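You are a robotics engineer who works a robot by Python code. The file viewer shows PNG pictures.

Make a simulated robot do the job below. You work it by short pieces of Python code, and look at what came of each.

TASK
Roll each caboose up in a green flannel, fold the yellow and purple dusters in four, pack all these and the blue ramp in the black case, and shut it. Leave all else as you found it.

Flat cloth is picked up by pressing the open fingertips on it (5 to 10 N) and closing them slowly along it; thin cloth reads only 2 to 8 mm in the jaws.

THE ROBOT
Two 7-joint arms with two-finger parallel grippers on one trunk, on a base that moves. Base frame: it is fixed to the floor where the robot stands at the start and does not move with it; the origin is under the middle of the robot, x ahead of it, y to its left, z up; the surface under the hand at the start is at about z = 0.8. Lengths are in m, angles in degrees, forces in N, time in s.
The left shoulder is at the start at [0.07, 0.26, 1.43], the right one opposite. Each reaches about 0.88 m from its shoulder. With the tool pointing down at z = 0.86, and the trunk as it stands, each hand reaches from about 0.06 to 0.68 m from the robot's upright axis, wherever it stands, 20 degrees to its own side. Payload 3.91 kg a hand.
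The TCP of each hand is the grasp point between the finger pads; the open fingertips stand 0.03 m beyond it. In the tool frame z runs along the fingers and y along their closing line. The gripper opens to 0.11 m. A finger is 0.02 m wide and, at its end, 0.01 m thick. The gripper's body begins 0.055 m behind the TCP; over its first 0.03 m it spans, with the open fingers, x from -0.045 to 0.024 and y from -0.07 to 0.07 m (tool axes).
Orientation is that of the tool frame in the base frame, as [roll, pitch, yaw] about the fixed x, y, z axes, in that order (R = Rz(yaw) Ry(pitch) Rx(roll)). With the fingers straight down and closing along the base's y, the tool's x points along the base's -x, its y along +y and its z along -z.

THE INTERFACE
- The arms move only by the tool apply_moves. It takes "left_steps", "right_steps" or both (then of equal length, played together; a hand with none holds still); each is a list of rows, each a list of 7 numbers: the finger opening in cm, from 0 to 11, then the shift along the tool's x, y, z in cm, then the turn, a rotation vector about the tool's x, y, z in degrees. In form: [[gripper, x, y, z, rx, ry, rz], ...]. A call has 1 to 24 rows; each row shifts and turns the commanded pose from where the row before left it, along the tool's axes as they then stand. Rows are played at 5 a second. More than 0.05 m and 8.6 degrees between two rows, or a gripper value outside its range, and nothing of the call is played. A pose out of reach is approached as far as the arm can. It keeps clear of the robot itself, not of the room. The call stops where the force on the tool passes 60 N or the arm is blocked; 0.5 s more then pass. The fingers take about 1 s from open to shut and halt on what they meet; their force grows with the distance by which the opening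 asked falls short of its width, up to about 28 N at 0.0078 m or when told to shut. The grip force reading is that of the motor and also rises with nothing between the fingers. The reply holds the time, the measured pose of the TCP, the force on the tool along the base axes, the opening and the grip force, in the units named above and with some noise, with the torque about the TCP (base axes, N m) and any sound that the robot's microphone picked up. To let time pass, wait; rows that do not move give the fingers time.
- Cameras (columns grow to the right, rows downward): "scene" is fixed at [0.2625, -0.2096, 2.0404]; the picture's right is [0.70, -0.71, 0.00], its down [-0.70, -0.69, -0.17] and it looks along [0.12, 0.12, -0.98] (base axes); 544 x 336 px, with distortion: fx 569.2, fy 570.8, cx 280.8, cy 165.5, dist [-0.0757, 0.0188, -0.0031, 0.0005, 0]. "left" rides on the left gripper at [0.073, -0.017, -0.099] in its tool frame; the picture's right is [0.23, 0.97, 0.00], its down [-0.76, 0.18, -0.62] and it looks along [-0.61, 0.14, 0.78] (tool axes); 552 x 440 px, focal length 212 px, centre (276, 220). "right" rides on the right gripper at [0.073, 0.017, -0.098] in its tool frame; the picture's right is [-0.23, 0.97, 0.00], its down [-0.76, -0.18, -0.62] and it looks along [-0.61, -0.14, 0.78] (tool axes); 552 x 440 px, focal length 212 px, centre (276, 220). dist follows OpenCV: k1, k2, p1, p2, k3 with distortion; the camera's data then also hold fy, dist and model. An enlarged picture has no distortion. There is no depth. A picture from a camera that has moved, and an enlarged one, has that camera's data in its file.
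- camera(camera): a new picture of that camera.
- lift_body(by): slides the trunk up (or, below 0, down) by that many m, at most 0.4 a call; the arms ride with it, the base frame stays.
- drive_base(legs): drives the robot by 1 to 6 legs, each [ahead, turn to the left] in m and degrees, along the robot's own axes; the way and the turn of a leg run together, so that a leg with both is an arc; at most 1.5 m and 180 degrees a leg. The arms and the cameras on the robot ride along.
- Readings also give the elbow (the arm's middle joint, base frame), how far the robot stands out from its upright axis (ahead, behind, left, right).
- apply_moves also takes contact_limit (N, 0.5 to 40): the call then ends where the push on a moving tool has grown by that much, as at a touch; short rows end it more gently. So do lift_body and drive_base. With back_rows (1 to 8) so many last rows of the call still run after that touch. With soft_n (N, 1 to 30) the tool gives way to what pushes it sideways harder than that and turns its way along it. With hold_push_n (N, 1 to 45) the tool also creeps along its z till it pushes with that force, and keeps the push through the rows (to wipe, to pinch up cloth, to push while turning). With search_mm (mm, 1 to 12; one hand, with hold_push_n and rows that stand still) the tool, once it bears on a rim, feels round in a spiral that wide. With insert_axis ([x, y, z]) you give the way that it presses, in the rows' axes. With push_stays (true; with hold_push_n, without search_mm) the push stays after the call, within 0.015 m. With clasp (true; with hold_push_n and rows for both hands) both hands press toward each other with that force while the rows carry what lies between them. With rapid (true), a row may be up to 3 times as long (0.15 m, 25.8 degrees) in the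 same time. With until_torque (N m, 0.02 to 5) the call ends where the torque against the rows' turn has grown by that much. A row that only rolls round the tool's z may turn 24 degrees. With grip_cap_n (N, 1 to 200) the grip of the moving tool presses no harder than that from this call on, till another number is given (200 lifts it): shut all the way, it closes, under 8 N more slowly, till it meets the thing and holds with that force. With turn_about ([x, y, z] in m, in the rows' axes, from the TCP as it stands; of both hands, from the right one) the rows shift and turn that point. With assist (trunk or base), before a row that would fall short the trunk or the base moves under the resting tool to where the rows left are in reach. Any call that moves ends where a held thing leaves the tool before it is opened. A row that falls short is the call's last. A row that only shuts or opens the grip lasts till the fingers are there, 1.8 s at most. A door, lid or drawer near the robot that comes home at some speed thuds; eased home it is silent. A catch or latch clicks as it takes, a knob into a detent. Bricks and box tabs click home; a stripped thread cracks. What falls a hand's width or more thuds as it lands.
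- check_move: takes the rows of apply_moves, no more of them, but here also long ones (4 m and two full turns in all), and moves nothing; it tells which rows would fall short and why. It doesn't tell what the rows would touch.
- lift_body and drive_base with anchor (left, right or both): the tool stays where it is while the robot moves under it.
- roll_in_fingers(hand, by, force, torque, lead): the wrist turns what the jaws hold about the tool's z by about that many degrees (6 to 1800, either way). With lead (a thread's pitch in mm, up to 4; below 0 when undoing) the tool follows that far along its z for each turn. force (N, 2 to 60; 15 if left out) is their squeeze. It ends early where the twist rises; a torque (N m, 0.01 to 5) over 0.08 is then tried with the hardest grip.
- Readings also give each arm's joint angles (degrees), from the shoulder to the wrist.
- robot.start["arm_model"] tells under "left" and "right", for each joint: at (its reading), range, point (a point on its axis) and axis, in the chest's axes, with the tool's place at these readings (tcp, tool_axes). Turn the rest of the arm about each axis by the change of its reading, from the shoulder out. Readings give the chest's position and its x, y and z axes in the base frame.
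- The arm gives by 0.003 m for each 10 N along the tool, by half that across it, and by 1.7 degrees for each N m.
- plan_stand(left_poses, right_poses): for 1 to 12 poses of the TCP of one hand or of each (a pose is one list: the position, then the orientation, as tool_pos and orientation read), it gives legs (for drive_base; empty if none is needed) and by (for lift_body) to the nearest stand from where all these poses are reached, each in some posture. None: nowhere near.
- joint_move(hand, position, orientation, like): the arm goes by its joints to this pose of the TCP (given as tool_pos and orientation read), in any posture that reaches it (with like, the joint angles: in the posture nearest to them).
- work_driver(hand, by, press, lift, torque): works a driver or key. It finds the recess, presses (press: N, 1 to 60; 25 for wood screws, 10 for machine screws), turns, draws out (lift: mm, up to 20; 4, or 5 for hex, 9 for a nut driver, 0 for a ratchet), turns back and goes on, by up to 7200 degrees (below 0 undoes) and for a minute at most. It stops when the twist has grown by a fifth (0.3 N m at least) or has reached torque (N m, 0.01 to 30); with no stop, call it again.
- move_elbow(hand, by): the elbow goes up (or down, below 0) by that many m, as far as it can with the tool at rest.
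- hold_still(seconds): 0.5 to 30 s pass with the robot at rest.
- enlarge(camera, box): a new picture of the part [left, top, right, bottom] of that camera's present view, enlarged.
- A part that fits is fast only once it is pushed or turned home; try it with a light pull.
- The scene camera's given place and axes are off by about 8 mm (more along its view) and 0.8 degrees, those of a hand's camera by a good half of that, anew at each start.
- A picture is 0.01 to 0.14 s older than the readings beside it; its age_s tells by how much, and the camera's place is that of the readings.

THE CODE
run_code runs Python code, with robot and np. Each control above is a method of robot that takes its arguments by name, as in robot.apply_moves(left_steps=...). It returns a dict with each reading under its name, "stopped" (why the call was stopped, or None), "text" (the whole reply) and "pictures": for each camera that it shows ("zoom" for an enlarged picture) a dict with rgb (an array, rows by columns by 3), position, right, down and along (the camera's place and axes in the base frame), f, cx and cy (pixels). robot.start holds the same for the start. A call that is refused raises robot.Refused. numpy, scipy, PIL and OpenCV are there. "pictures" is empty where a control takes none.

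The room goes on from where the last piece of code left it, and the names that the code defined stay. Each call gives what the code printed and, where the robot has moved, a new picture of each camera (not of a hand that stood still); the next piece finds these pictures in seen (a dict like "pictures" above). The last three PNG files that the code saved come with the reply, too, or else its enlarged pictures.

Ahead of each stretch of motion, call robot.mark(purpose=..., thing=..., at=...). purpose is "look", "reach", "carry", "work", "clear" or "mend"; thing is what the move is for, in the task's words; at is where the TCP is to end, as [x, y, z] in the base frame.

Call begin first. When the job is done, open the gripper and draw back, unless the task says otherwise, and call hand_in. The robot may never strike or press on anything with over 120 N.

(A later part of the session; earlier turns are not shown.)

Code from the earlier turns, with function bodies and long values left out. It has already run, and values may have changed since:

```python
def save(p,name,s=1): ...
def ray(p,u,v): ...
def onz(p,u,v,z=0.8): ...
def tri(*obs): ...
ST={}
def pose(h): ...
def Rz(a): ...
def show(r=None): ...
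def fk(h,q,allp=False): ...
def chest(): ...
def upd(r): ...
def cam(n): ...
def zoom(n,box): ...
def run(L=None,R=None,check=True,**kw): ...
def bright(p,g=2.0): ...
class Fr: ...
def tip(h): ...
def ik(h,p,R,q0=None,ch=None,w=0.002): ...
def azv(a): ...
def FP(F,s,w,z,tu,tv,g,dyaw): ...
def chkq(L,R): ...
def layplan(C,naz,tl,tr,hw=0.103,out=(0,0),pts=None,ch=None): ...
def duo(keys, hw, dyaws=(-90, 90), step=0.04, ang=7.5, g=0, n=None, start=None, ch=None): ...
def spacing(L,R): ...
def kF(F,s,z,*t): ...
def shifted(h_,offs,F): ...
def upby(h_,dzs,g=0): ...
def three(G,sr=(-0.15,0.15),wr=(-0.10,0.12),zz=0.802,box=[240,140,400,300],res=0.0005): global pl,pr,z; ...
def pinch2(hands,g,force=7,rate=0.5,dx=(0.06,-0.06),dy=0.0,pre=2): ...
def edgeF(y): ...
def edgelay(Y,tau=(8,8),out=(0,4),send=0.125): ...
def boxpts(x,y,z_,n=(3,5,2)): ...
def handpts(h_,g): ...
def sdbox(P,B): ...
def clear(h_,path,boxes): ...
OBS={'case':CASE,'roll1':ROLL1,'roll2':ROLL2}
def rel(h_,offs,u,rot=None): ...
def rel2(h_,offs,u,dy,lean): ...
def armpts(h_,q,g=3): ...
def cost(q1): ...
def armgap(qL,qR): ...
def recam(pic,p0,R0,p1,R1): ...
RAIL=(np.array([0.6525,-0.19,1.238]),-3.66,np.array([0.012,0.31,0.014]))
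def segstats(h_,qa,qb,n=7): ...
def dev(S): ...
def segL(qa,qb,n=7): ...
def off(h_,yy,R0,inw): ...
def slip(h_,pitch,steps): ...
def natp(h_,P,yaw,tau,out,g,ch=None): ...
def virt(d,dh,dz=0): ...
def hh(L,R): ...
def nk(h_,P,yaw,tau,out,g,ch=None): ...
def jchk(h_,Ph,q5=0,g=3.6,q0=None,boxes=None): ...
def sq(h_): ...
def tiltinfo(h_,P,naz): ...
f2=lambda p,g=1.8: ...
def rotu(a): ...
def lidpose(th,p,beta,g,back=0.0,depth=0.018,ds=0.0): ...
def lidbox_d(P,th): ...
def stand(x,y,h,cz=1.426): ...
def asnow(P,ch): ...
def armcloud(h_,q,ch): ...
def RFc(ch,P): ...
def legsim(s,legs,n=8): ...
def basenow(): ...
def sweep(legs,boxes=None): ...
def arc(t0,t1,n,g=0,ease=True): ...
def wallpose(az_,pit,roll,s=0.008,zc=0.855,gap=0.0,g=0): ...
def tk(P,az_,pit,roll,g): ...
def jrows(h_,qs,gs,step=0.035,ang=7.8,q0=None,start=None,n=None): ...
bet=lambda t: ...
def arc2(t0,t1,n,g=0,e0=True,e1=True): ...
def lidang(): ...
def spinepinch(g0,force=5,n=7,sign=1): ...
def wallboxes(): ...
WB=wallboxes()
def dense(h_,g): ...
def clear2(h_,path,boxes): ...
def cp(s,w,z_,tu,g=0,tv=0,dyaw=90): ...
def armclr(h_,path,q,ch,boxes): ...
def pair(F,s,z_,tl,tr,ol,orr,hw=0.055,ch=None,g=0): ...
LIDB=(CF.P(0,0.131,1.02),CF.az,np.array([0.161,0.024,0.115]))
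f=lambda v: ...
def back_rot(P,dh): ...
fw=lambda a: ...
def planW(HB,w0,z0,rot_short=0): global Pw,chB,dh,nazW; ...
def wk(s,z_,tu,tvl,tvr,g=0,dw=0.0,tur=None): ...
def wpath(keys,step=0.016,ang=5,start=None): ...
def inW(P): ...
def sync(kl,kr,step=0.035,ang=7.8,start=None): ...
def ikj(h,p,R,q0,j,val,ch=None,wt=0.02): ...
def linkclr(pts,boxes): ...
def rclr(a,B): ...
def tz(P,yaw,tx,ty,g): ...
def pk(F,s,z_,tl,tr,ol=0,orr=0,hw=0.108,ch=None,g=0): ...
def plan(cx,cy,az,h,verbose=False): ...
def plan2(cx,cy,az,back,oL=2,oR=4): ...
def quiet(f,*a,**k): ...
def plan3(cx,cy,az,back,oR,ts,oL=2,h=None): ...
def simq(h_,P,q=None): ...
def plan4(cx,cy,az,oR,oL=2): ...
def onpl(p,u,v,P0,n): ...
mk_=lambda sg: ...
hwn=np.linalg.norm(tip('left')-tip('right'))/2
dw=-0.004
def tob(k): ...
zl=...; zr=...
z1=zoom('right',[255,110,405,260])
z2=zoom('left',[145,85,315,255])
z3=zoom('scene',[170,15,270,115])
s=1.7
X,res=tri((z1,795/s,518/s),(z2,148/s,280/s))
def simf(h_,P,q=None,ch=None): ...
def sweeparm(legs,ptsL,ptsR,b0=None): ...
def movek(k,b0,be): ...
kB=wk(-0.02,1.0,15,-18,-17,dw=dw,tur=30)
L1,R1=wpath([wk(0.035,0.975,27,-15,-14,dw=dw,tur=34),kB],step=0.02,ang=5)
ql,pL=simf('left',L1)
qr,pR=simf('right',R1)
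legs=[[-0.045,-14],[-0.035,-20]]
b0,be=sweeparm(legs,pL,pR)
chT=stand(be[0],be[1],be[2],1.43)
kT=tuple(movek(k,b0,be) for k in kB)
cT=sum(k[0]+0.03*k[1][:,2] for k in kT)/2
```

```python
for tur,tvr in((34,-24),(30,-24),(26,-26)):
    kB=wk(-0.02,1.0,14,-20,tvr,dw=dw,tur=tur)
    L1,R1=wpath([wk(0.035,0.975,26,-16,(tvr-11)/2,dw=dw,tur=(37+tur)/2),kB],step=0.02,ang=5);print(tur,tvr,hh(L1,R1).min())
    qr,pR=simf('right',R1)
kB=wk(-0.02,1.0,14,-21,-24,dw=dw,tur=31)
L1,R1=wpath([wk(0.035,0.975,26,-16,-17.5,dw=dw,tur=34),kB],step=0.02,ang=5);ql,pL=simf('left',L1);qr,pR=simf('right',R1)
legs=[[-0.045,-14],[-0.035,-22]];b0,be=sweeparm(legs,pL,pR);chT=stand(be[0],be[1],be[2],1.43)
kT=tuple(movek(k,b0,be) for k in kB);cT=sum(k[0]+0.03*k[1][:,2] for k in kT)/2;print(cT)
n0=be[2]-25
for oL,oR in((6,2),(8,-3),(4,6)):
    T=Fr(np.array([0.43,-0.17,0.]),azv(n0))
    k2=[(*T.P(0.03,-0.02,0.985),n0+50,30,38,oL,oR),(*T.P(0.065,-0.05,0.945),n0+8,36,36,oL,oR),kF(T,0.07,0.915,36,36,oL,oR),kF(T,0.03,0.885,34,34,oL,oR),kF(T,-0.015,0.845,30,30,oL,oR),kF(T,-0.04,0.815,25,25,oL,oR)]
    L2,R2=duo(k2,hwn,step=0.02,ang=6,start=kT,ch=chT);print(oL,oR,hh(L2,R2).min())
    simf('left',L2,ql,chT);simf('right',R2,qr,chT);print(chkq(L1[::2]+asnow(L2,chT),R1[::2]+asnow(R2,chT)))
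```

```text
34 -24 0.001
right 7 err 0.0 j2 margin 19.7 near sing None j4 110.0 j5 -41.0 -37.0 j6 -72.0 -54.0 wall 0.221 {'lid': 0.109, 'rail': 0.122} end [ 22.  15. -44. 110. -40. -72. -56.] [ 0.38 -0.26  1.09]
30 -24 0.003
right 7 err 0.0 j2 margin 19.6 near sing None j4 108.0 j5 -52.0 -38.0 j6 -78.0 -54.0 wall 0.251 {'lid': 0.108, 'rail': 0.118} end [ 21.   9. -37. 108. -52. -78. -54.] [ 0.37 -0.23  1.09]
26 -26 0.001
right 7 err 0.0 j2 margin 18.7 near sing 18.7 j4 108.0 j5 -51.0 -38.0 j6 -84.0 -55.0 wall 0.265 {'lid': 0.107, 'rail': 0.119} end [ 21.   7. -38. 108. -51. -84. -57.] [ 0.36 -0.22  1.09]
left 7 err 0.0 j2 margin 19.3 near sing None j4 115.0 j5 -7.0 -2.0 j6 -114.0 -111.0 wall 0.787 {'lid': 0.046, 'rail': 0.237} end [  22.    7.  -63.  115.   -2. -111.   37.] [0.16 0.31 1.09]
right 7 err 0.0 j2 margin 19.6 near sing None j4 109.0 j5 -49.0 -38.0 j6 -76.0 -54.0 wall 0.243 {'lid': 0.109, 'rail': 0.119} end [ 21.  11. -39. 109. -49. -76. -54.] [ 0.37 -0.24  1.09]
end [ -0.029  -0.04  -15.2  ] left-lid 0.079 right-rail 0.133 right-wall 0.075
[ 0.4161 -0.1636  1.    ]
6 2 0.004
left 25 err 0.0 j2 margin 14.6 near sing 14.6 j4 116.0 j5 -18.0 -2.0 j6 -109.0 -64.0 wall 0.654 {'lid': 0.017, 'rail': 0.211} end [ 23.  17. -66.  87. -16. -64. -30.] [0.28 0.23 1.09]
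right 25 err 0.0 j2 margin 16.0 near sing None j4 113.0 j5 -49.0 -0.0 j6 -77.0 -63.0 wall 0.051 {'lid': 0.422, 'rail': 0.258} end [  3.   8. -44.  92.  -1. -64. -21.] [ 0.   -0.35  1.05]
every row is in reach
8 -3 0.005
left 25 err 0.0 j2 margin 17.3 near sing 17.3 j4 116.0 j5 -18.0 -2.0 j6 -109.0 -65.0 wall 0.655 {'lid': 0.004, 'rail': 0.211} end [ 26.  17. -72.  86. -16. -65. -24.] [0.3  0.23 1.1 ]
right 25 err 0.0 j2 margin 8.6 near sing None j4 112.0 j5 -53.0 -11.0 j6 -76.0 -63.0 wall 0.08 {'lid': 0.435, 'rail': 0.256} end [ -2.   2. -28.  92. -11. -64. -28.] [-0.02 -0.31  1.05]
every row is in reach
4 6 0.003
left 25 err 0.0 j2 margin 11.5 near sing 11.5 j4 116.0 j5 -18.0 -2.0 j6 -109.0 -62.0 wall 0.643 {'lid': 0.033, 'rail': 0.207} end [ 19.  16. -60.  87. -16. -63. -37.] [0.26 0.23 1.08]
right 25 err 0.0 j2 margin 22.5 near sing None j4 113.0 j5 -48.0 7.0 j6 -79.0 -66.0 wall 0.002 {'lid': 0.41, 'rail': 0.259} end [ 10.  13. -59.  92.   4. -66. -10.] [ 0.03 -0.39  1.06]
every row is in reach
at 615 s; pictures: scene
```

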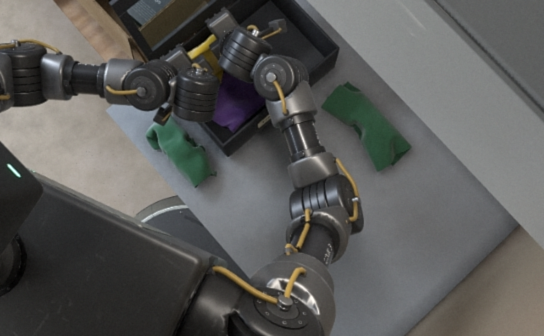

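```python
kB=wk(-0.02,1.0,14,-22,-24,dw=dw,tur=31)
L1,R1=wpath([wk(0.035,0.975,26,-17,-17,dw=dw,tur=34),kB],step=0.02,ang=5);ql,pL=simf('left',L1);qr,pR=simf('right',R1);print(hh(L1,R1))
q=qr
for v in np.arange(qr[2],-15,4):
    q,e,pts=ikj('right',kB[1][0],kB[1][1],q,2,v);print(q.round(),pts[3].round(3))
qr2,e,pR2=ikj('right',kB[1][0],kB[1][1],q,2,-30)
legs=[[-0.045,-14],[-0.035,-21]];b0,be=sweeparm(legs,pL,pR2);chT=stand(be[0],be[1],be[2],1.43)
kT=tuple(movek(k,b0,be) for k in kB)
n0=be[2]-25
for oL,oR in((3,-3),(2,-1),(1,-5)):
    T=Fr(np.array([0.435,-0.165,0.]),azv(n0))
    k2=[(*T.P(0.035,-0.02,0.985),n0+50,30,38,oL,oR),(*T.P(0.07,-0.05,0.945),n0+8,36,36,oL,oR),kF(T,0.07,0.915,36,36,oL,oR),kF(T,0.03,0.885,34,34,oL,oR),kF(T,-0.015,0.845,30,30,oL,oR),kF(T,-0.04,0.815,25,25,oL,oR)]
    L2,R2=duo(k2,hwn,step=0.02,ang=6,start=kT,ch=chT);print(oL,oR,hh(L2,R2).min())
    simf('left',L2,ql,chT);simf('right',R2,qr2,chT);clear('left',L2,OBS)
```

```text
left 7 err 0.0 j2 margin 20.1 near sing None j4 116.0 j5 -7.0 -2.0 j6 -114.0 -110.0 wall 0.792 {'lid': 0.046, 'rail': 0.239} end [  23.    8.  -64.  116.   -2. -110.   38.] [0.16 0.32 1.09]
right 7 err 0.0 j2 margin 19.6 near sing None j4 109.0 j5 -50.0 -38.0 j6 -76.0 -54.0 wall 0.243 {'lid': 0.109, 'rail': 0.116} end [ 21.  11. -39. 109. -50. -76. -54.] [ 0.37 -0.24  1.09]
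[0.01  0.012 0.009 0.009 0.006 0.003 0.002]
[ 21.  11. -39. 109. -50. -76. -54.] [ 0.374 -0.241  1.09 ]
[ 16.   8. -35. 110. -36. -78. -72.] [ 0.34  -0.236  1.075]
[ 13.   6. -35. 110. -24. -79. -86.] [ 0.319 -0.232  1.068]
[ 13.   6. -34. 110. -24. -79. -87.] [ 0.318 -0.232  1.068]
[ 13.   6. -34. 110. -24. -79. -87.] [ 0.318 -0.231  1.068]
[ 13.   6. -34. 110. -24. -79. -87.] [ 0.317 -0.231  1.068]
[ 13.   6. -34. 110. -24. -79. -87.] [ 0.317 -0.231  1.068]
end [ -0.029  -0.04  -14.2  ] left-lid 0.076 right-rail 0.162 right-wall 0.115
3 -3 0.006
left 26 err 0.0 j2 margin 9.3 near sing 9.3 j4 116.0 j5 -19.0 -2.0 j6 -108.0 -62.0 wall 0.633 {'lid': 0.042, 'rail': 0.202} end [ 18.  15. -56.  86. -17. -62. -40.] [0.25 0.23 1.08]
right 26 err 0.0 j2 margin -0.0 near sing None j4 112.0 j5 -26.0 -2.0 j6 -79.0 -64.0 wall 0.123 {'lid': 0.429, 'rail': 0.249} end [ -6.  -7. -19.  92.  -2. -65. -49.] [-0.02 -0.25  1.05]
left {'case': (0.012, 26), 'roll1': (0.082, 19), 'roll2': (0.071, 26), 'wall': 0.253, 'minz': 0.8113}
2 -1 0.006
left 26 err 0.0 j2 margin 7.5 near sing 7.5 j4 116.0 j5 -19.0 -1.0 j6 -108.0 -61.0 wall 0.625 {'lid': 0.051, 'rail': 0.2} end [ 16.  14. -53.  86. -17. -62. -43.] [0.24 0.23 1.08]
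right 26 err 0.0 j2 margin -0.0 near sing None j4 112.0 j5 -23.0 6.0 j6 -79.0 -63.0 wall 0.12 {'lid': 0.428, 'rail': 0.25} end [ -6.  -7. -22.  92.   6. -64. -54.] [-0.02 -0.25  1.06]
left {'case': (0.01, 26), 'roll1': (0.082, 19), 'roll2': (0.071, 26), 'wall': 0.254, 'minz': 0.8114}
1 -5 0.007
left 26 err 0.0 j2 margin 5.6 near sing 5.6 j4 116.0 j5 -20.0 -1.0 j6 -108.0 -61.0 wall 0.617 {'lid': 0.062, 'rail': 0.198} end [ 14.  13. -49.  86. -17. -61. -47.] [0.23 0.23 1.07]
right 26 err 0.0 j2 margin -0.1 near sing None j4 111.0 j5 -41.0 -9.0 j6 -79.0 -64.0 wall 0.126 {'lid': 0.43, 'rail': 0.248} end [ -6.  -7. -16.  91.  -9. -65. -44.] [-0.02 -0.25  1.05]
left {'case': (0.008, 26), 'roll1': (0.082, 19), 'roll2': (0.071, 26), 'wall': 0.255, 'minz': 0.8116}
at 615 s; pictures: none, as the robot has not moved
```

```python
kB=wk(-0.02,1.0,14,-23,-23,dw=dw,tur=31)
L1,R1=wpath([wk(0.04,0.98,26,-17,-17,dw=dw,tur=34),kB],step=0.02,ang=5);print(hh(L1,R1))
robot.mark(purpose='mend',thing='yellow duster',at=[0.42,-0.17,1.02])
r=run(L1,R1)
if r['right_elbow'][2]<1.15:
    r=upd(robot.move_elbow(hand='right',by=-(r['right_elbow'][2]-1.066)));show(r)
def ptsnow(h_):
    c_,C_=chest();return (C_@fk(h_,np.array(ST[h_+'_joint angles']),True)[2].T).T+c_
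legs=[[-0.045,-14],[-0.035,-22]];sweeparm(legs,ptsnow('left'),ptsnow('right'))
zl=zoom('left',[100,30,400,270]);zr=zoom('right',[170,30,470,270])
save(bright(zl,1.5),'l.png',1.4);save(bright(zr,1.8),'r.png',1.4)
```

```text
[0.01  0.013 0.01  0.009 0.01  0.009 0.006 0.006]
left 8 rows; err 0.0 elbow [0.16 0.32 1.09] [0.19 0.35 1.11] j5pt y 0.15 j5 -7.0 -2.0 j6 -114.0 end q [  23.    9.  -65.  116.   -2. -109.   39.]
right 8 rows; err 0.0 elbow [ 0.37 -0.23  1.09] [ 0.4  -0.2   1.11] j5pt y -0.04 j5 -55.0 -38.0 j6 -76.0 end q [ 21.   9. -36. 108. -55. -76. -52.]
check: every row is in reach
  !! stops so far: 1
left [0.417, 0.1276, 1.0266] [164.8, 22.1, 170.6] F [0.9, 0.6, -0.1] w 0.0031 gf 27.9 el [0.161, 0.319, 1.087] q [22.8, 8.4, -64.7, 116.0, -2.6, -109.1, 39.6]
right [0.5243, 0.1128, 1.0239] [-147.1, -19.4, -15.7] F [-0.7, 0.1, 0.7] w 0.0098 gf 25.1 el [0.368, -0.23, 1.087] q [20.7, 8.6, -34.8, 108.2, -57.5, -76.2, -50.9]
t 617.6 base [0.0508, -0.03, 20.8] chest [0.05, -0.031, 1.4305] out [0.52, 0.28, 0.36, 0.37]
  !! stops so far: 1
left [0.4163, 0.1278, 1.0266] [164.7, 22.1, 170.5] F [0.7, 0.3, 0.0] w 0.0031 gf 28.3 el [0.161, 0.319, 1.087] q [22.8, 8.4, -64.7, 116.1, -2.6, -109.2, 39.6]
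right [0.5237, 0.1134, 1.0241] [-147.1, -19.4, -15.7] F [-0.8, 0.2, 0.8] w 0.0098 gf 24.3 el [0.321, -0.22, 1.069] q [13.8, 4.2, -29.3, 109.4, -41.0, -78.9, -74.9]
t 618.7 base [0.0508, -0.03, 20.8] chest [0.0495, -0.0312, 1.4301] out [0.52, 0.28, 0.36, 0.34]
end [ -0.029  -0.039 -15.2  ] left-lid 0.072 right-rail 0.153 right-wall 0.122
at 619 s; pictures: scene, right, left, l.png, r.png
```

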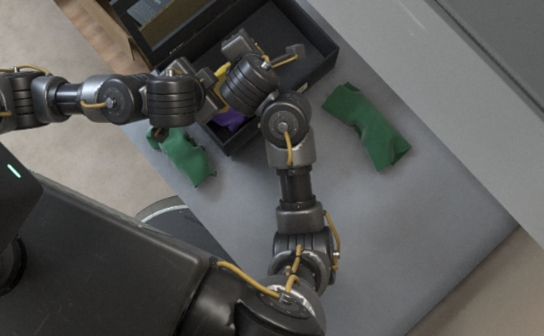

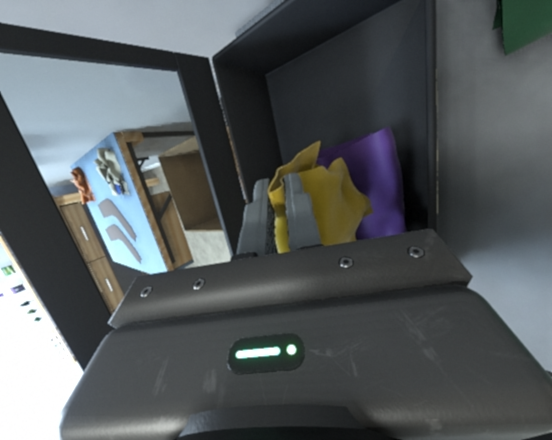

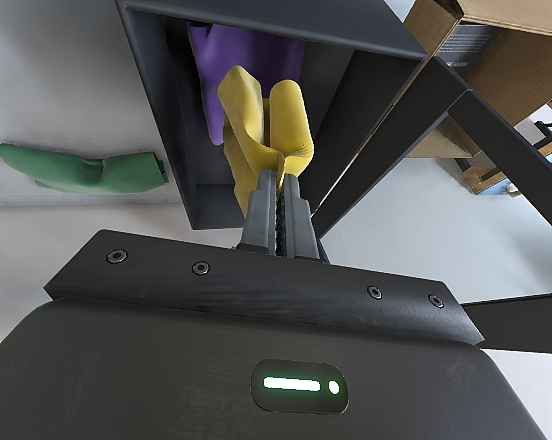

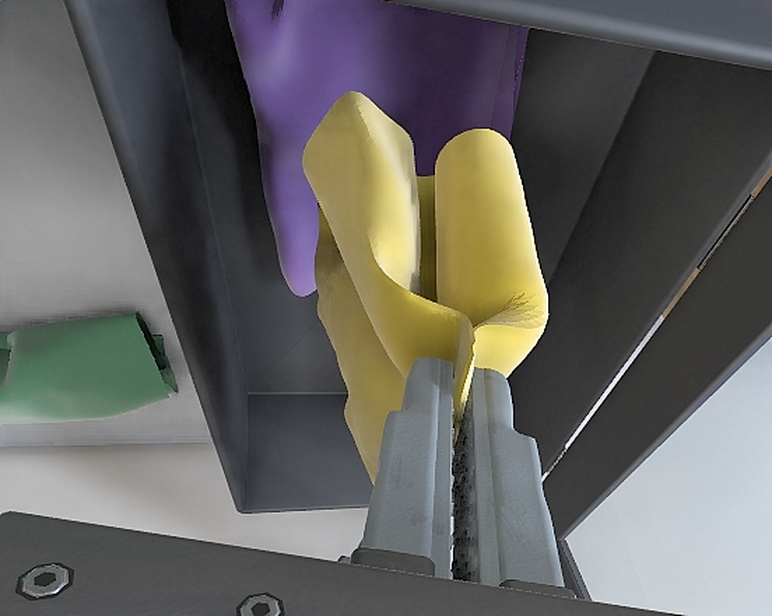

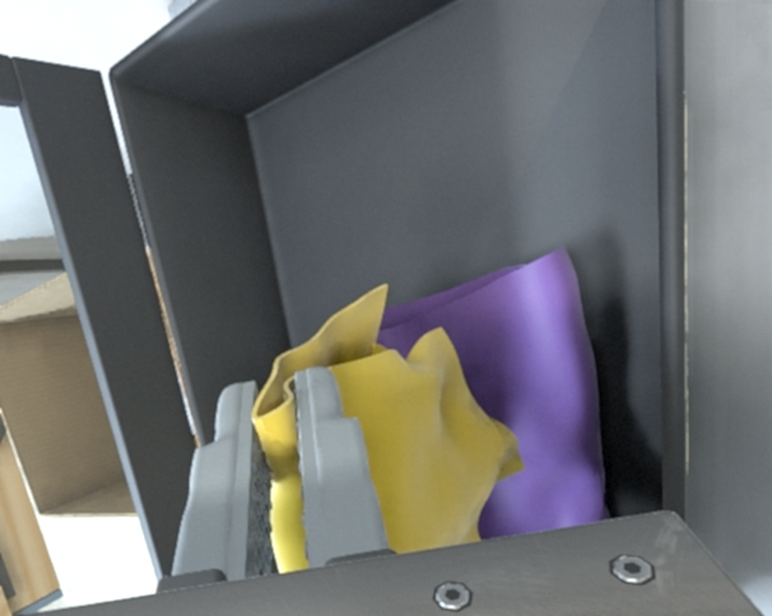

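```python
r=upd(robot.drive_base(legs=legs));show(r)
hd=basenow()[2];n0=hd-25
T=Fr(np.array([0.405,-0.205,0.]),azv(n0));pc=(tip('left')+tip('right'))/2;print(T.loc(pc))
for oL,oR in((2,-3),(4,-6)):
    k2=[(*T.P(0.04,-0.015,0.985),n0+50,30,38,oL,oR),(*T.P(0.072,-0.055,0.935),n0+8,36,36,oL,oR),(*T.P(0.07,-0.02,0.908),n0,36,36,oL,oR),kF(T,0.03,0.882,34,34,oL,oR),kF(T,-0.015,0.845,30,30,oL,oR),kF(T,-0.04,0.815,25,25,oL,oR)]
    L2,R2=duo(k2,hwn,step=0.02,ang=6);print(oL,oR,hh(L2,R2).min())
    simf('left',L2);simf('right',R2);clear('left',L2,OBS);clear('right',R2,OBS);print(chkq(L2,R2))
```

```text
!! stops so far: 1
left [0.3619, -0.1255, 1.0266] [164.9, 22.0, 134.4] F [0.6, 0.1, 0.3] w 0.0031 gf 27.9 el [0.265, 0.18, 1.086] q [22.5, 8.5, -64.2, 116.2, -2.5, -108.9, 38.7]
right [0.4405, -0.2001, 1.0243] [-147.0, -19.4, -51.7] F [-0.8, 0.4, 0.7] w 0.0101 gf 24.6 el [0.083, -0.353, 1.07] q [14.1, 4.5, -29.8, 109.4, -40.9, -78.9, -74.4]
t 622.1 base [-0.0317, -0.043, -14.8] chest [-0.0292, -0.0405, 1.4302] out [0.52, 0.28, 0.36, 0.34]
[-0.0184  0.0405  1.0002]
2 -3 0.009
left 25 err 0.0 j2 margin 6.1 near sing 6.1 j4 116.0 j5 -20.0 -2.0 j6 -107.0 -60.0 wall 0.609 {'lid': 0.055, 'rail': 0.229} end [ 18.  12. -59.  85. -18. -61. -37.] [0.25 0.21 1.08]
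right 25 err 0.0 j2 margin 0.6 near sing None j4 115.0 j5 -43.0 -4.0 j6 -79.0 -64.0 wall 0.123 {'lid': 0.44, 'rail': 0.256} end [-11.  -6. -14.  97.  -4. -65. -54.] [-0.06 -0.25  1.06]
left {'case': (0.045, 25), 'roll1': (0.104, 18), 'roll2': (0.094, 25), 'wall': 0.211, 'minz': 0.8114}
right {'case': (0.217, 25), 'roll1': (0.181, 19), 'roll2': (0.202, 25), 'wall': 0.053, 'minz': 0.8094}
every row is in reach
4 -6 0.009
left 25 err 0.0 j2 margin 9.3 near sing 9.3 j4 116.0 j5 -19.0 -2.0 j6 -107.0 -61.0 wall 0.621 {'lid': 0.038, 'rail': 0.234} end [ 22.  13. -66.  85. -17. -62. -30.] [0.27 0.21 1.09]
right 25 err 0.0 j2 margin -0.0 near sing None j4 113.0 j5 -61.0 -16.0 j6 -79.0 -64.0 wall 0.127 {'lid': 0.441, 'rail': 0.255} end [-10.  -7.  -9.  96. -16. -65. -46.] [-0.05 -0.25  1.06]
left {'case': (0.049, 25), 'roll1': (0.104, 18), 'roll2': (0.096, 25), 'wall': 0.209, 'minz': 0.8115}
right {'case': (0.221, 25), 'roll1': (0.181, 19), 'roll2': (0.207, 25), 'wall': 0.046, 'minz': 0.8094}
every row is in reach
at 624 s; pictures: scene, right, left
```

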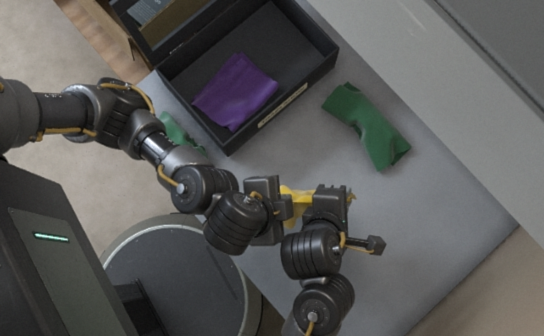

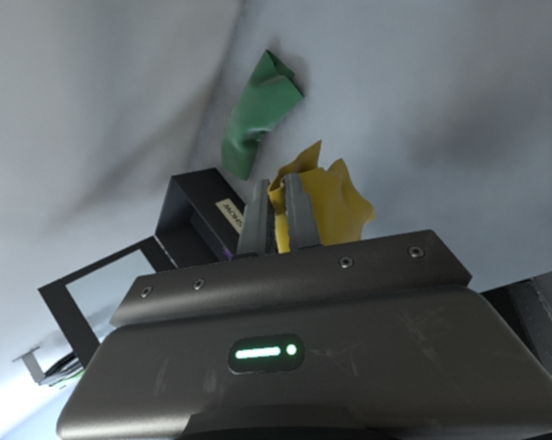

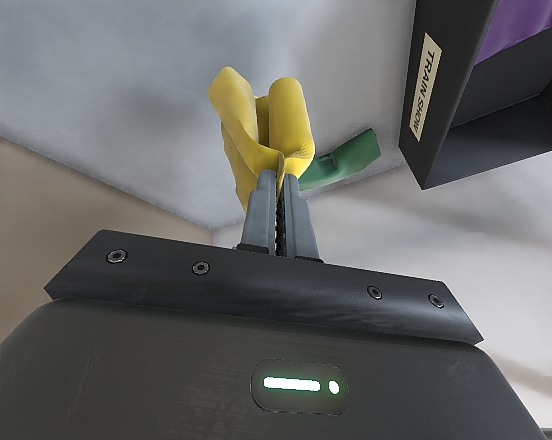

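```python
T=Fr(np.array([0.41,-0.20,0.]),azv(n0));oL,oR=2,0
k2=[(*T.P(0.04,-0.01,0.985),n0+50,30,38,oL,oR),(*T.P(0.075,-0.05,0.94),n0+8,36,35,oL,oR),(*T.P(0.068,-0.018,0.911),n0,36,34,oL,oR),kF(T,0.018,0.892,35,32,oL,oR),kF(T,-0.026,0.856,31,27,oL,oR),kF(T,-0.048,0.816,25,22,oL,oR)]
L2,R2=duo(k2,hwn,step=0.019,ang=6);print(hh(L2,R2).min())
simf('left',L2);simf('right',R2);clear('left',L2,OBS);clear('right',R2,OBS)
robot.mark(purpose='mend',thing='yellow duster',at=((L2[-1][0]+R2[-1][0])/2).tolist())
r=run(L2,R2)
three(T,(-0.11,0.15),(-0.14,0.13),0.806,box=[260,140,420,290],res=0.00055)
zl=zoom('left',[200,70,460,260]);zr=zoom('right',[100,60,360,260])
save(bright(zl,1.2),'l.png',1.4);save(bright(zr,1.5),'r.png',1.4)
```

```text
0.008
left 26 err 0.0 j2 margin 6.4 near sing 6.4 j4 116.0 j5 -20.0 -2.0 j6 -107.0 -61.0 wall 0.612 {'lid': 0.053, 'rail': 0.224} end [ 17.  13. -58.  87. -17. -62. -38.] [0.24 0.22 1.08]
right 26 err 0.0 j2 margin 8.4 near sing None j4 114.0 j5 -40.0 3.0 j6 -79.0 -68.0 wall 0.108 {'lid': 0.438, 'rail': 0.255} end [ -7.   1. -28.  97.   3. -68. -42.] [-0.04 -0.3   1.05]
left {'case': (0.037, 26), 'roll1': (0.105, 18), 'roll2': (0.085, 26), 'wall': 0.217, 'minz': 0.8125}
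right {'case': (0.202, 26), 'roll1': (0.178, 18), 'roll2': (0.187, 26), 'wall': 0.066, 'minz': 0.8111}
left 26 rows; err 0.0 elbow [0.18 0.14 1.06] [0.29 0.23 1.1 ] j5pt y -0.07 j5 -20.0 -2.0 j6 -107.0 end q [ 17.  13. -58.  87. -17. -62. -38.]
right 26 rows; err 0.0 elbow [-0.05 -0.36  1.05] [ 0.08 -0.3   1.07] j5pt y -0.35 j5 -40.0 3.0 j6 -79.0 end q [ -7.   1. -28.  97.   3. -68. -42.]
check: every row is in reach
  !! stops so far: 1
  !! stops so far: 1
left [0.3976, -0.1202, 0.8441] [154.6, 1.1, 49.5] F [-0.9, -1.9, 2.6] w 0.0031 gf 28.2 el [0.241, 0.222, 1.077] q [16.5, 13.4, -57.7, 87.4, -16.6, -61.8, -38.7]
right [0.3284, -0.2139, 0.8437] [-166.1, 17.2, -125.8] F [1.6, 1.9, 0.3] w 0.0096 gf 23.1 el [-0.041, -0.305, 1.051] q [-6.1, 2.3, -29.3, 96.4, 2.6, -68.0, -40.6]
t 630.6 base [-0.0317, -0.043, -14.8] chest [-0.0284, -0.0396, 1.4305] out [0.47, 0.28, 0.4, 0.33]
at 631 s; pictures: scene, right, left, a.png, l.png, r.png
```

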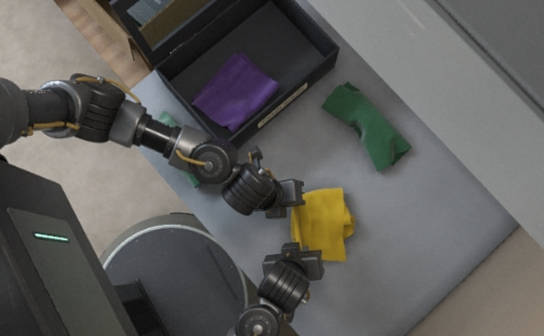

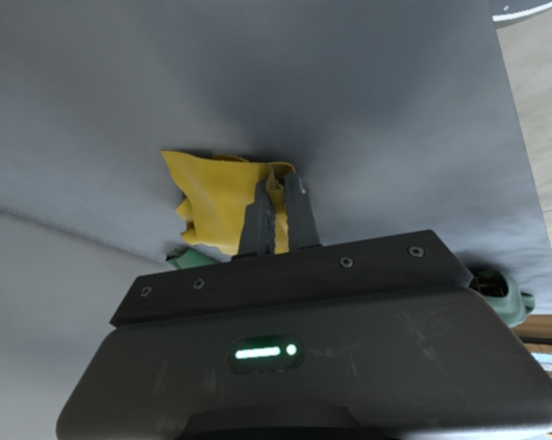

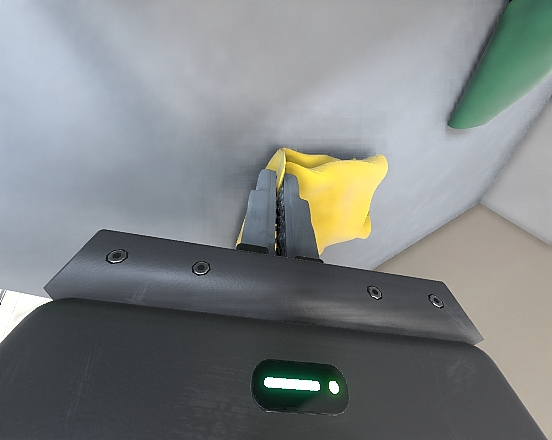

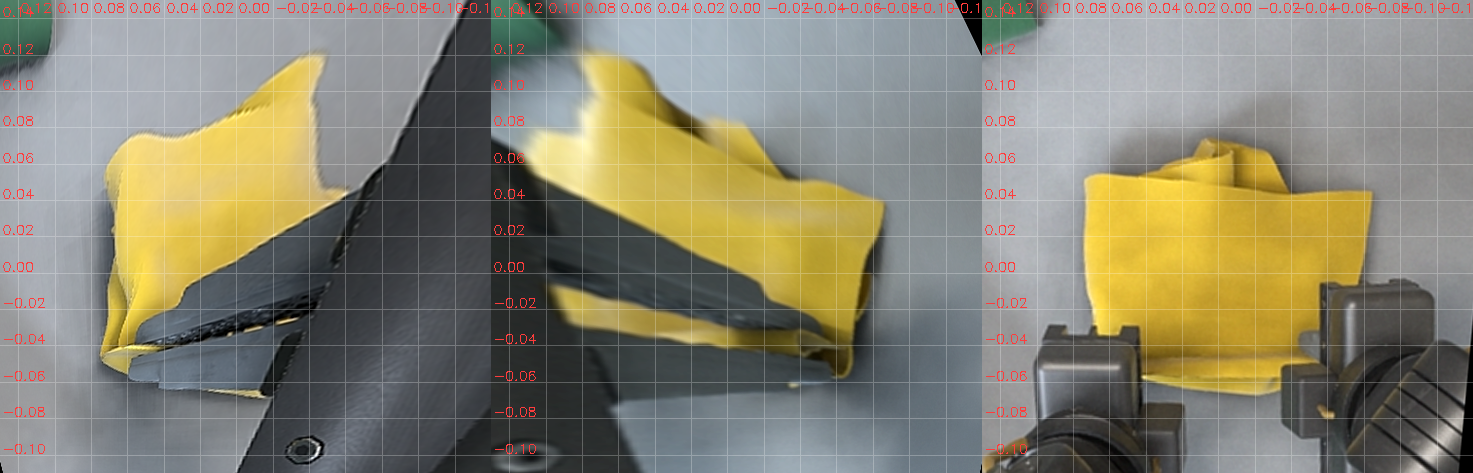

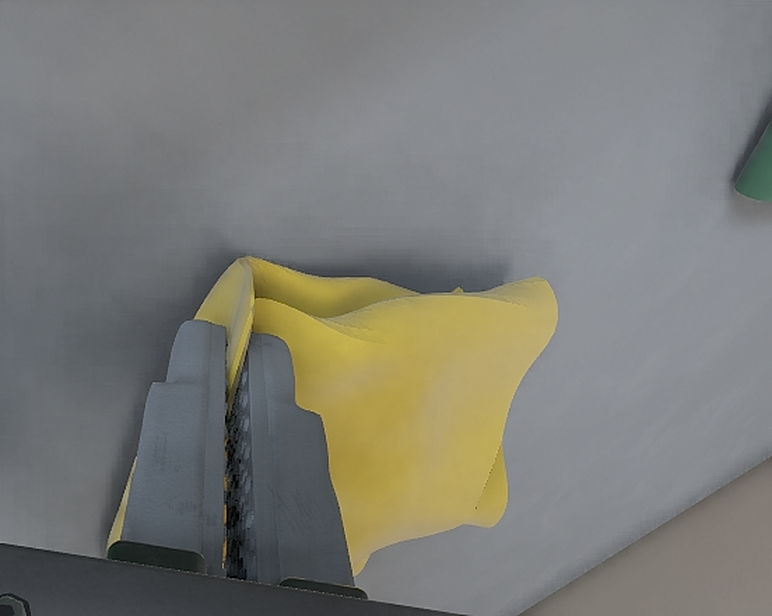

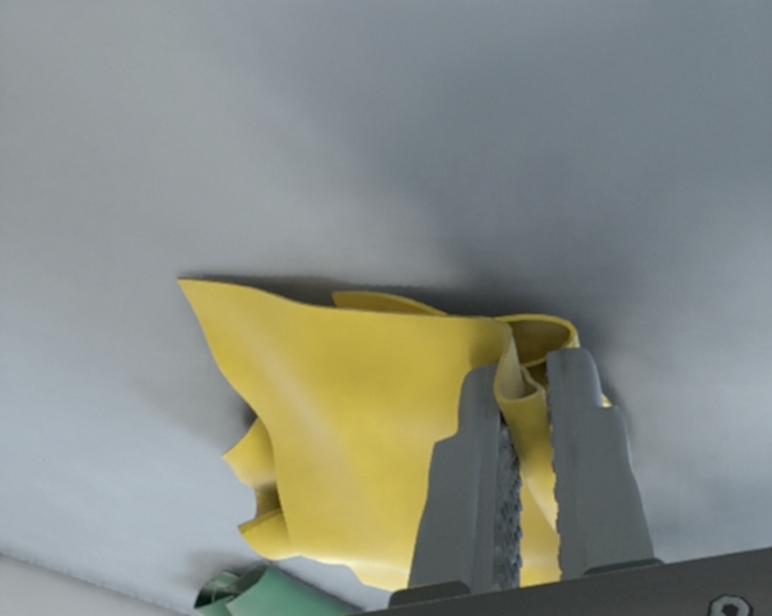

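```python
s=1.4
for nm,p_,(u,v),zz in(('E lower',zl,(457,290),0.804),('E upper',zl,(548,280),0.815),('centre',zl,(245,258),0.812),('C upper',zr,(180,279),0.806),('C lower',zr,(333,294),0.802),('loop',zr,(577,330),0.806)):
    print(nm,T.loc(onz(p_,u/s,v/s,zz)))
z4=zoom('left',[260,125,400,215]);save(bright(z4,1.25),'a.png',1.7)
k2=[kF(T,-0.068,0.82,23,20,2,0),(*T.P(-0.088,-0.008,0.814),n0,20,18,2,0)]
L2,R2=duo(k2,hwn-0.001,step=0.012,ang=6);clear2('left',L2,WB);clear('left',L2,OBS);simf('left',L2);simf('right',R2)
```

```text
E lower [0.0261 0.0668 0.804 ]
E upper [0.0457 0.0757 0.815 ]
centre [-0.0495  0.0772  0.812 ]
C upper [ 0.0384 -0.0861  0.806 ]
C lower [ 0.0027 -0.0748  0.802 ]
loop [-0.0579 -0.0623  0.806 ]
left {'near': (0.034, 5), 'far': (0.257, 1), 'front': (0.034, 4), 'back': (0.246, 4), 'lid': (0.25, 4), 'minz': 0.8111}
left {'case': (0.027, 5), 'roll1': (0.161, 1), 'roll2': (0.071, 5), 'wall': 0.309, 'minz': 0.8111}
left 5 err 0.0 j2 margin 22.8 near sing None j4 91.0 j5 -23.0 -17.0 j6 -68.0 -63.0 wall 0.704 {'lid': 0.08, 'rail': 0.314} end [ 12.  13. -53.  91. -23. -68. -37.] [0.21 0.23 1.07]
right 5 err 0.0 j2 margin 9.0 near sing None j4 99.0 j5 3.0 5.0 j6 -72.0 -69.0 wall 0.165 {'lid': 0.438, 'rail': 0.37} end [ -8.   3. -33.  99.   5. -72. -39.] [-0.06 -0.3   1.05]
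at 631 s; pictures: a.png
```

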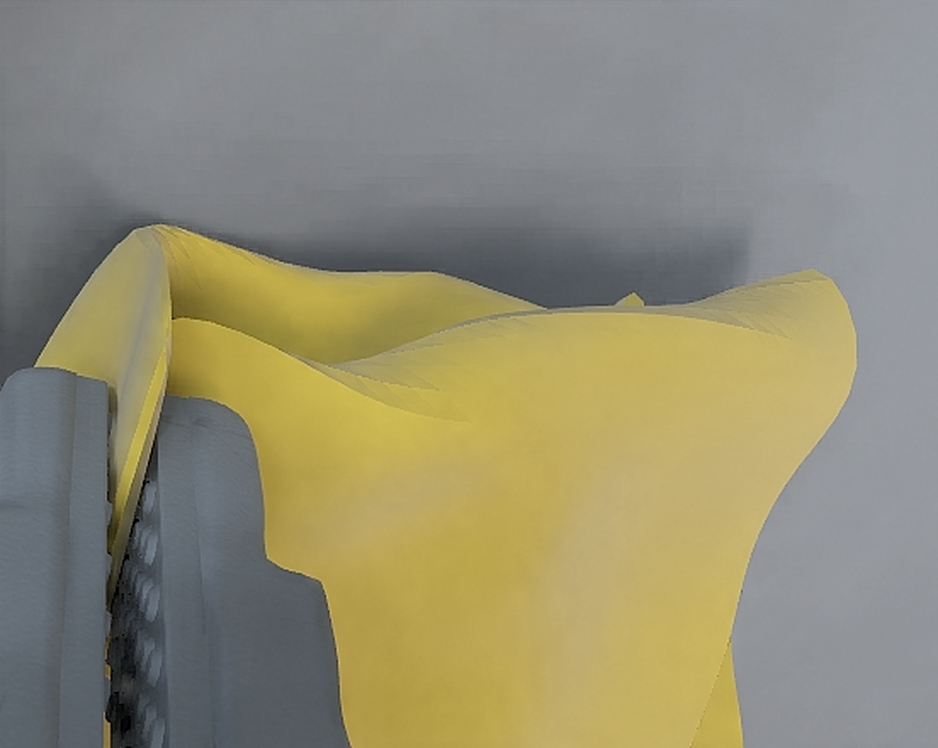

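```python
k2=[kF(T,-0.068,0.821,25,21,2,0),(*T.P(-0.09,-0.005,0.816),n0,25,20,2,0)]
L2,R2=duo(k2,hwn-0.001,step=0.012,ang=6);o=clear2('left',L2,WB);print(hh(L2,R2))
r=run(L2,R2)
three(T,(-0.14,0.11),(-0.14,0.13),0.806,box=[250,140,410,290],res=0.00055)
zl=zoom('left',[220,100,420,240]);zr=zoom('right',[130,100,340,250])
save(bright(zl,1.2),'l.png',1.4);save(bright(zr,1.5),'r.png',1.4)
```

```text
left {'near': (0.023, 5), 'far': (0.258, 1), 'front': (0.024, 5), 'back': (0.234, 5), 'lid': (0.239, 5), 'minz': 0.8123}
[0.046 0.046 0.046 0.046 0.046]
left 5 rows; err 0.0 elbow [0.22 0.23 1.07] [0.24 0.25 1.08] j5pt y 0.02 j5 -17.0 -13.0 j6 -64.0 end q [ 13.  17. -61.  94. -13. -63. -38.]
right 5 rows; err 0.0 elbow [-0.06 -0.3   1.05] [-0.04 -0.3   1.05] j5pt y -0.24 j5 3.0 5.0 j6 -70.0 end q [ -9.   3. -32. 100.   5. -70. -40.]
check: every row is in reach
  !! stops so far: 1
left [0.3628, -0.0963, 0.8437] [154.9, 1.4, 49.6] F [-1.0, -1.9, 3.2] w 0.0031 gf 28.0 el [0.226, 0.253, 1.075] q [13.5, 17.5, -61.3, 94.0, -12.8, -63.4, -38.0]
right [0.2939, -0.1903, 0.8448] [-169.3, 17.0, -126.3] F [2.1, 2.2, -0.2] w 0.0096 gf 23.6 el [-0.064, -0.301, 1.053] q [-9.5, 2.7, -32.1, 99.8, 4.0, -70.3, -39.4]
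t 631.9 base [-0.0317, -0.043, -14.8] chest [-0.0287, -0.0394, 1.4305] out [0.43, 0.28, 0.42, 0.33]
at 632 s; pictures: scene, right, left, a.png, l.png, r.png
```

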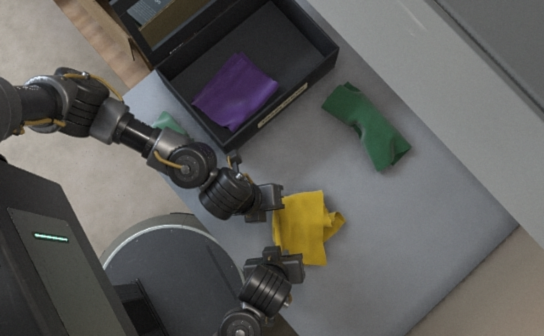

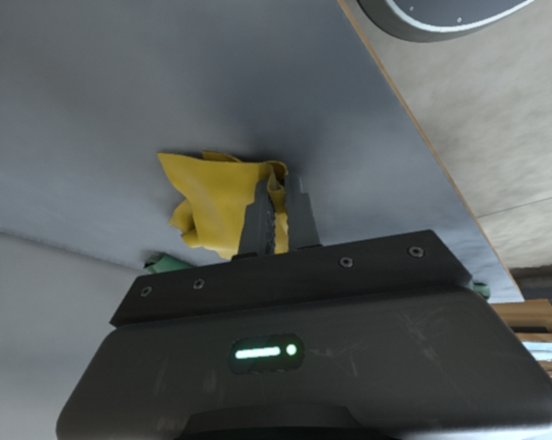

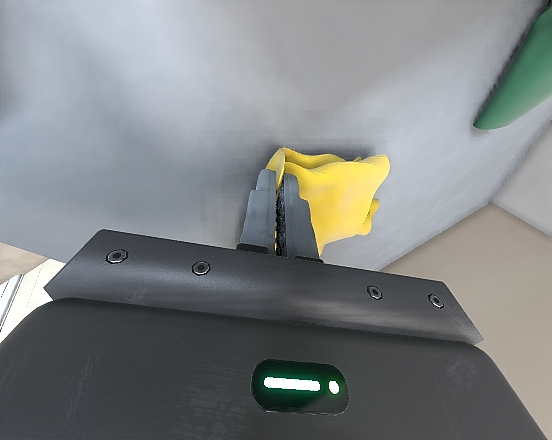

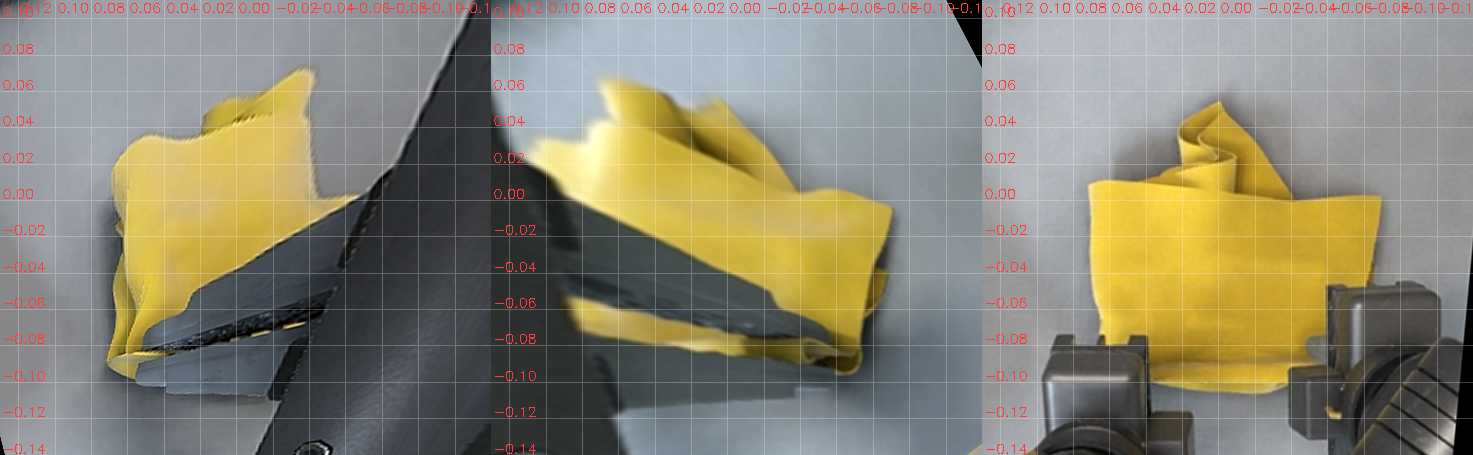

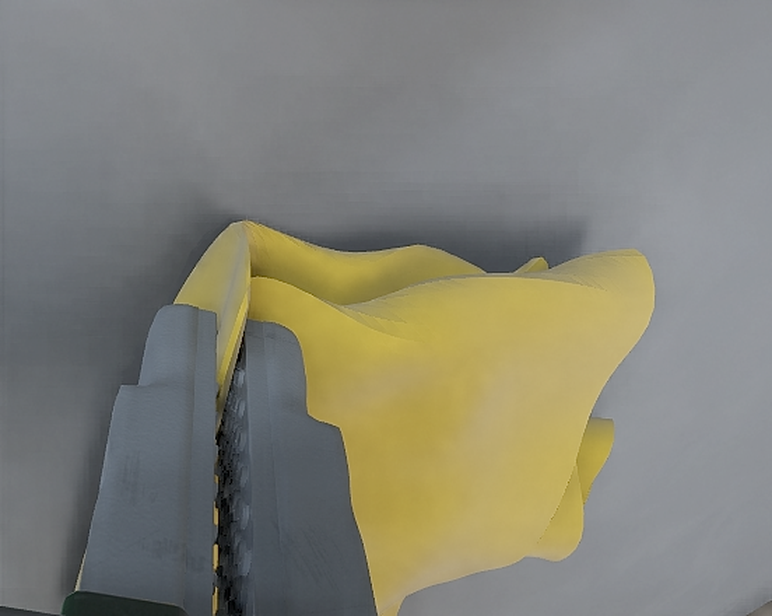

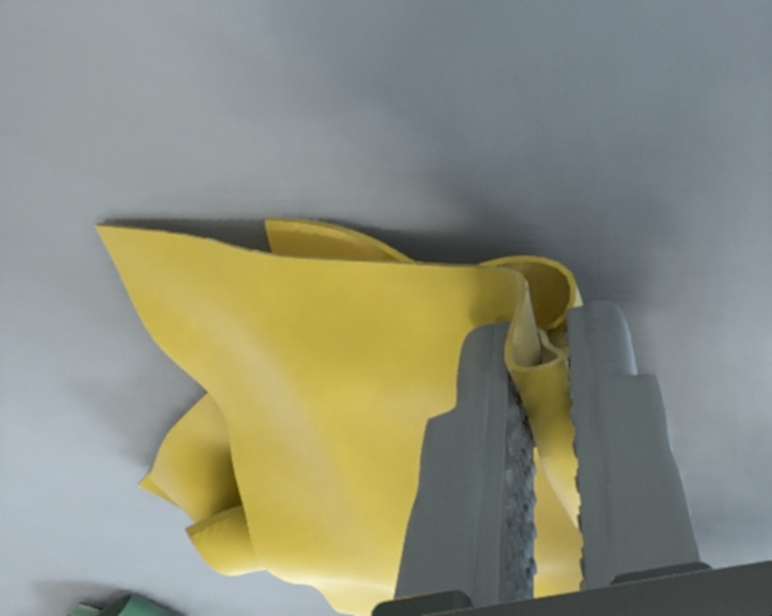

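```python
u_=azv(T.az)
offs=[(0,0,1.9),(0,0,1.9),(-0.010,-0.001,1.9),(-0.021,-0.002,1.9),(-0.031,-0.001,1.9),(-0.038,0.010,2.2),(-0.038,0.03,3.0),(-0.03,0.05,3.6)]
def offp(h_,offs,u_,w_=np.zeros(3)):
    p,R_=pose(h_);return [(p+d*u_+min(1,i/3)*w_+[0,0,dz],R_,g) for i,(d,dz,g) in enumerate(offs)]
L=offp('left',offs,u_,-0.006*azv(T.az+90));R=offp('right',offs,u_,-0.006*azv(T.az+90))
o=clear2('left',L,WB);clear('left',L,OBS);clear('right',R,OBS);simf('left',L);simf('right',R)
if min(o['near'][0],o['front'][0])>0.008:
    r=run(L,R)
    three(T,(-0.17,0.08),(-0.14,0.13),0.806,box=[240,140,400,290],res=0.00055)
    zl=zoom('left',[200,80,440,240]);zr=zoom('right',[130,80,370,250])
    save(bright(zl,1.2),'l.png',1.4);save(bright(zr,1.5),'r.png',1.4)
```

```text
left {'near': (0.024, 3), 'far': (0.285, 1), 'front': (0.024, 1), 'back': (0.223, 6), 'lid': (0.225, 6), 'minz': 0.8069}
left {'case': (0.016, 1), 'roll1': (0.189, 1), 'roll2': (0.05, 5), 'wall': 0.327, 'minz': 0.8069}
right {'case': (0.2, 1), 'roll1': (0.234, 1), 'roll2': (0.158, 5), 'wall': 0.197, 'minz': 0.8084}
left 8 err 0.0 j2 margin 27.5 near sing None j4 107.0 j5 -17.0 -7.0 j6 -73.0 -63.0 wall 0.73 {'lid': 0.087, 'rail': 0.343} end [  8.  19. -56. 107. -17. -73. -38.] [0.2  0.27 1.07]
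right 8 err 0.0 j2 margin 9.7 near sing None j4 112.0 j5 4.0 16.0 j6 -79.0 -70.0 wall 0.132 {'lid': 0.432, 'rail': 0.392} end [ -9.   9. -44. 112.  16. -79. -38.] [-0.07 -0.33  1.05]
left 8 rows; err 0.0 elbow [0.2  0.25 1.07] [0.23 0.28 1.08] j5pt y 0.03 j5 -17.0 -7.0 j6 -73.0 end q [  8.  19. -56. 107. -17. -73. -38.]
right 8 rows; err 0.0 elbow [-0.08 -0.33  1.05] [-0.06 -0.3   1.05] j5pt y -0.23 j5 4.0 16.0 j6 -79.0 end q [ -9.   9. -44. 112.  16. -79. -38.]
check: every row is in reach
  !! stops so far: 1
left [0.337, -0.081, 0.8924] [155.2, 1.5, 50.0] F [0.1, 0.2, -0.2] w 0.0362 gf 0.1 el [0.202, 0.272, 1.071] q [8.6, 19.2, -55.8, 107.2, -18.6, -73.3, -36.3]
right [0.267, -0.176, 0.8954] [-169.4, 17.1, -126.3] F [0.0, 0.1, 0.2] w 0.0355 gf 0.1 el [-0.071, -0.334, 1.054] q [-8.8, 8.6, -43.9, 111.7, 14.9, -79.2, -37.7]
t 639.9 base [-0.0317, -0.043, -14.8] chest [-0.0283, -0.0395, 1.4304] out [0.4, 0.28, 0.43, 0.37]
at 640 s; pictures: scene, right, left, a.png, l.png, r.png
```

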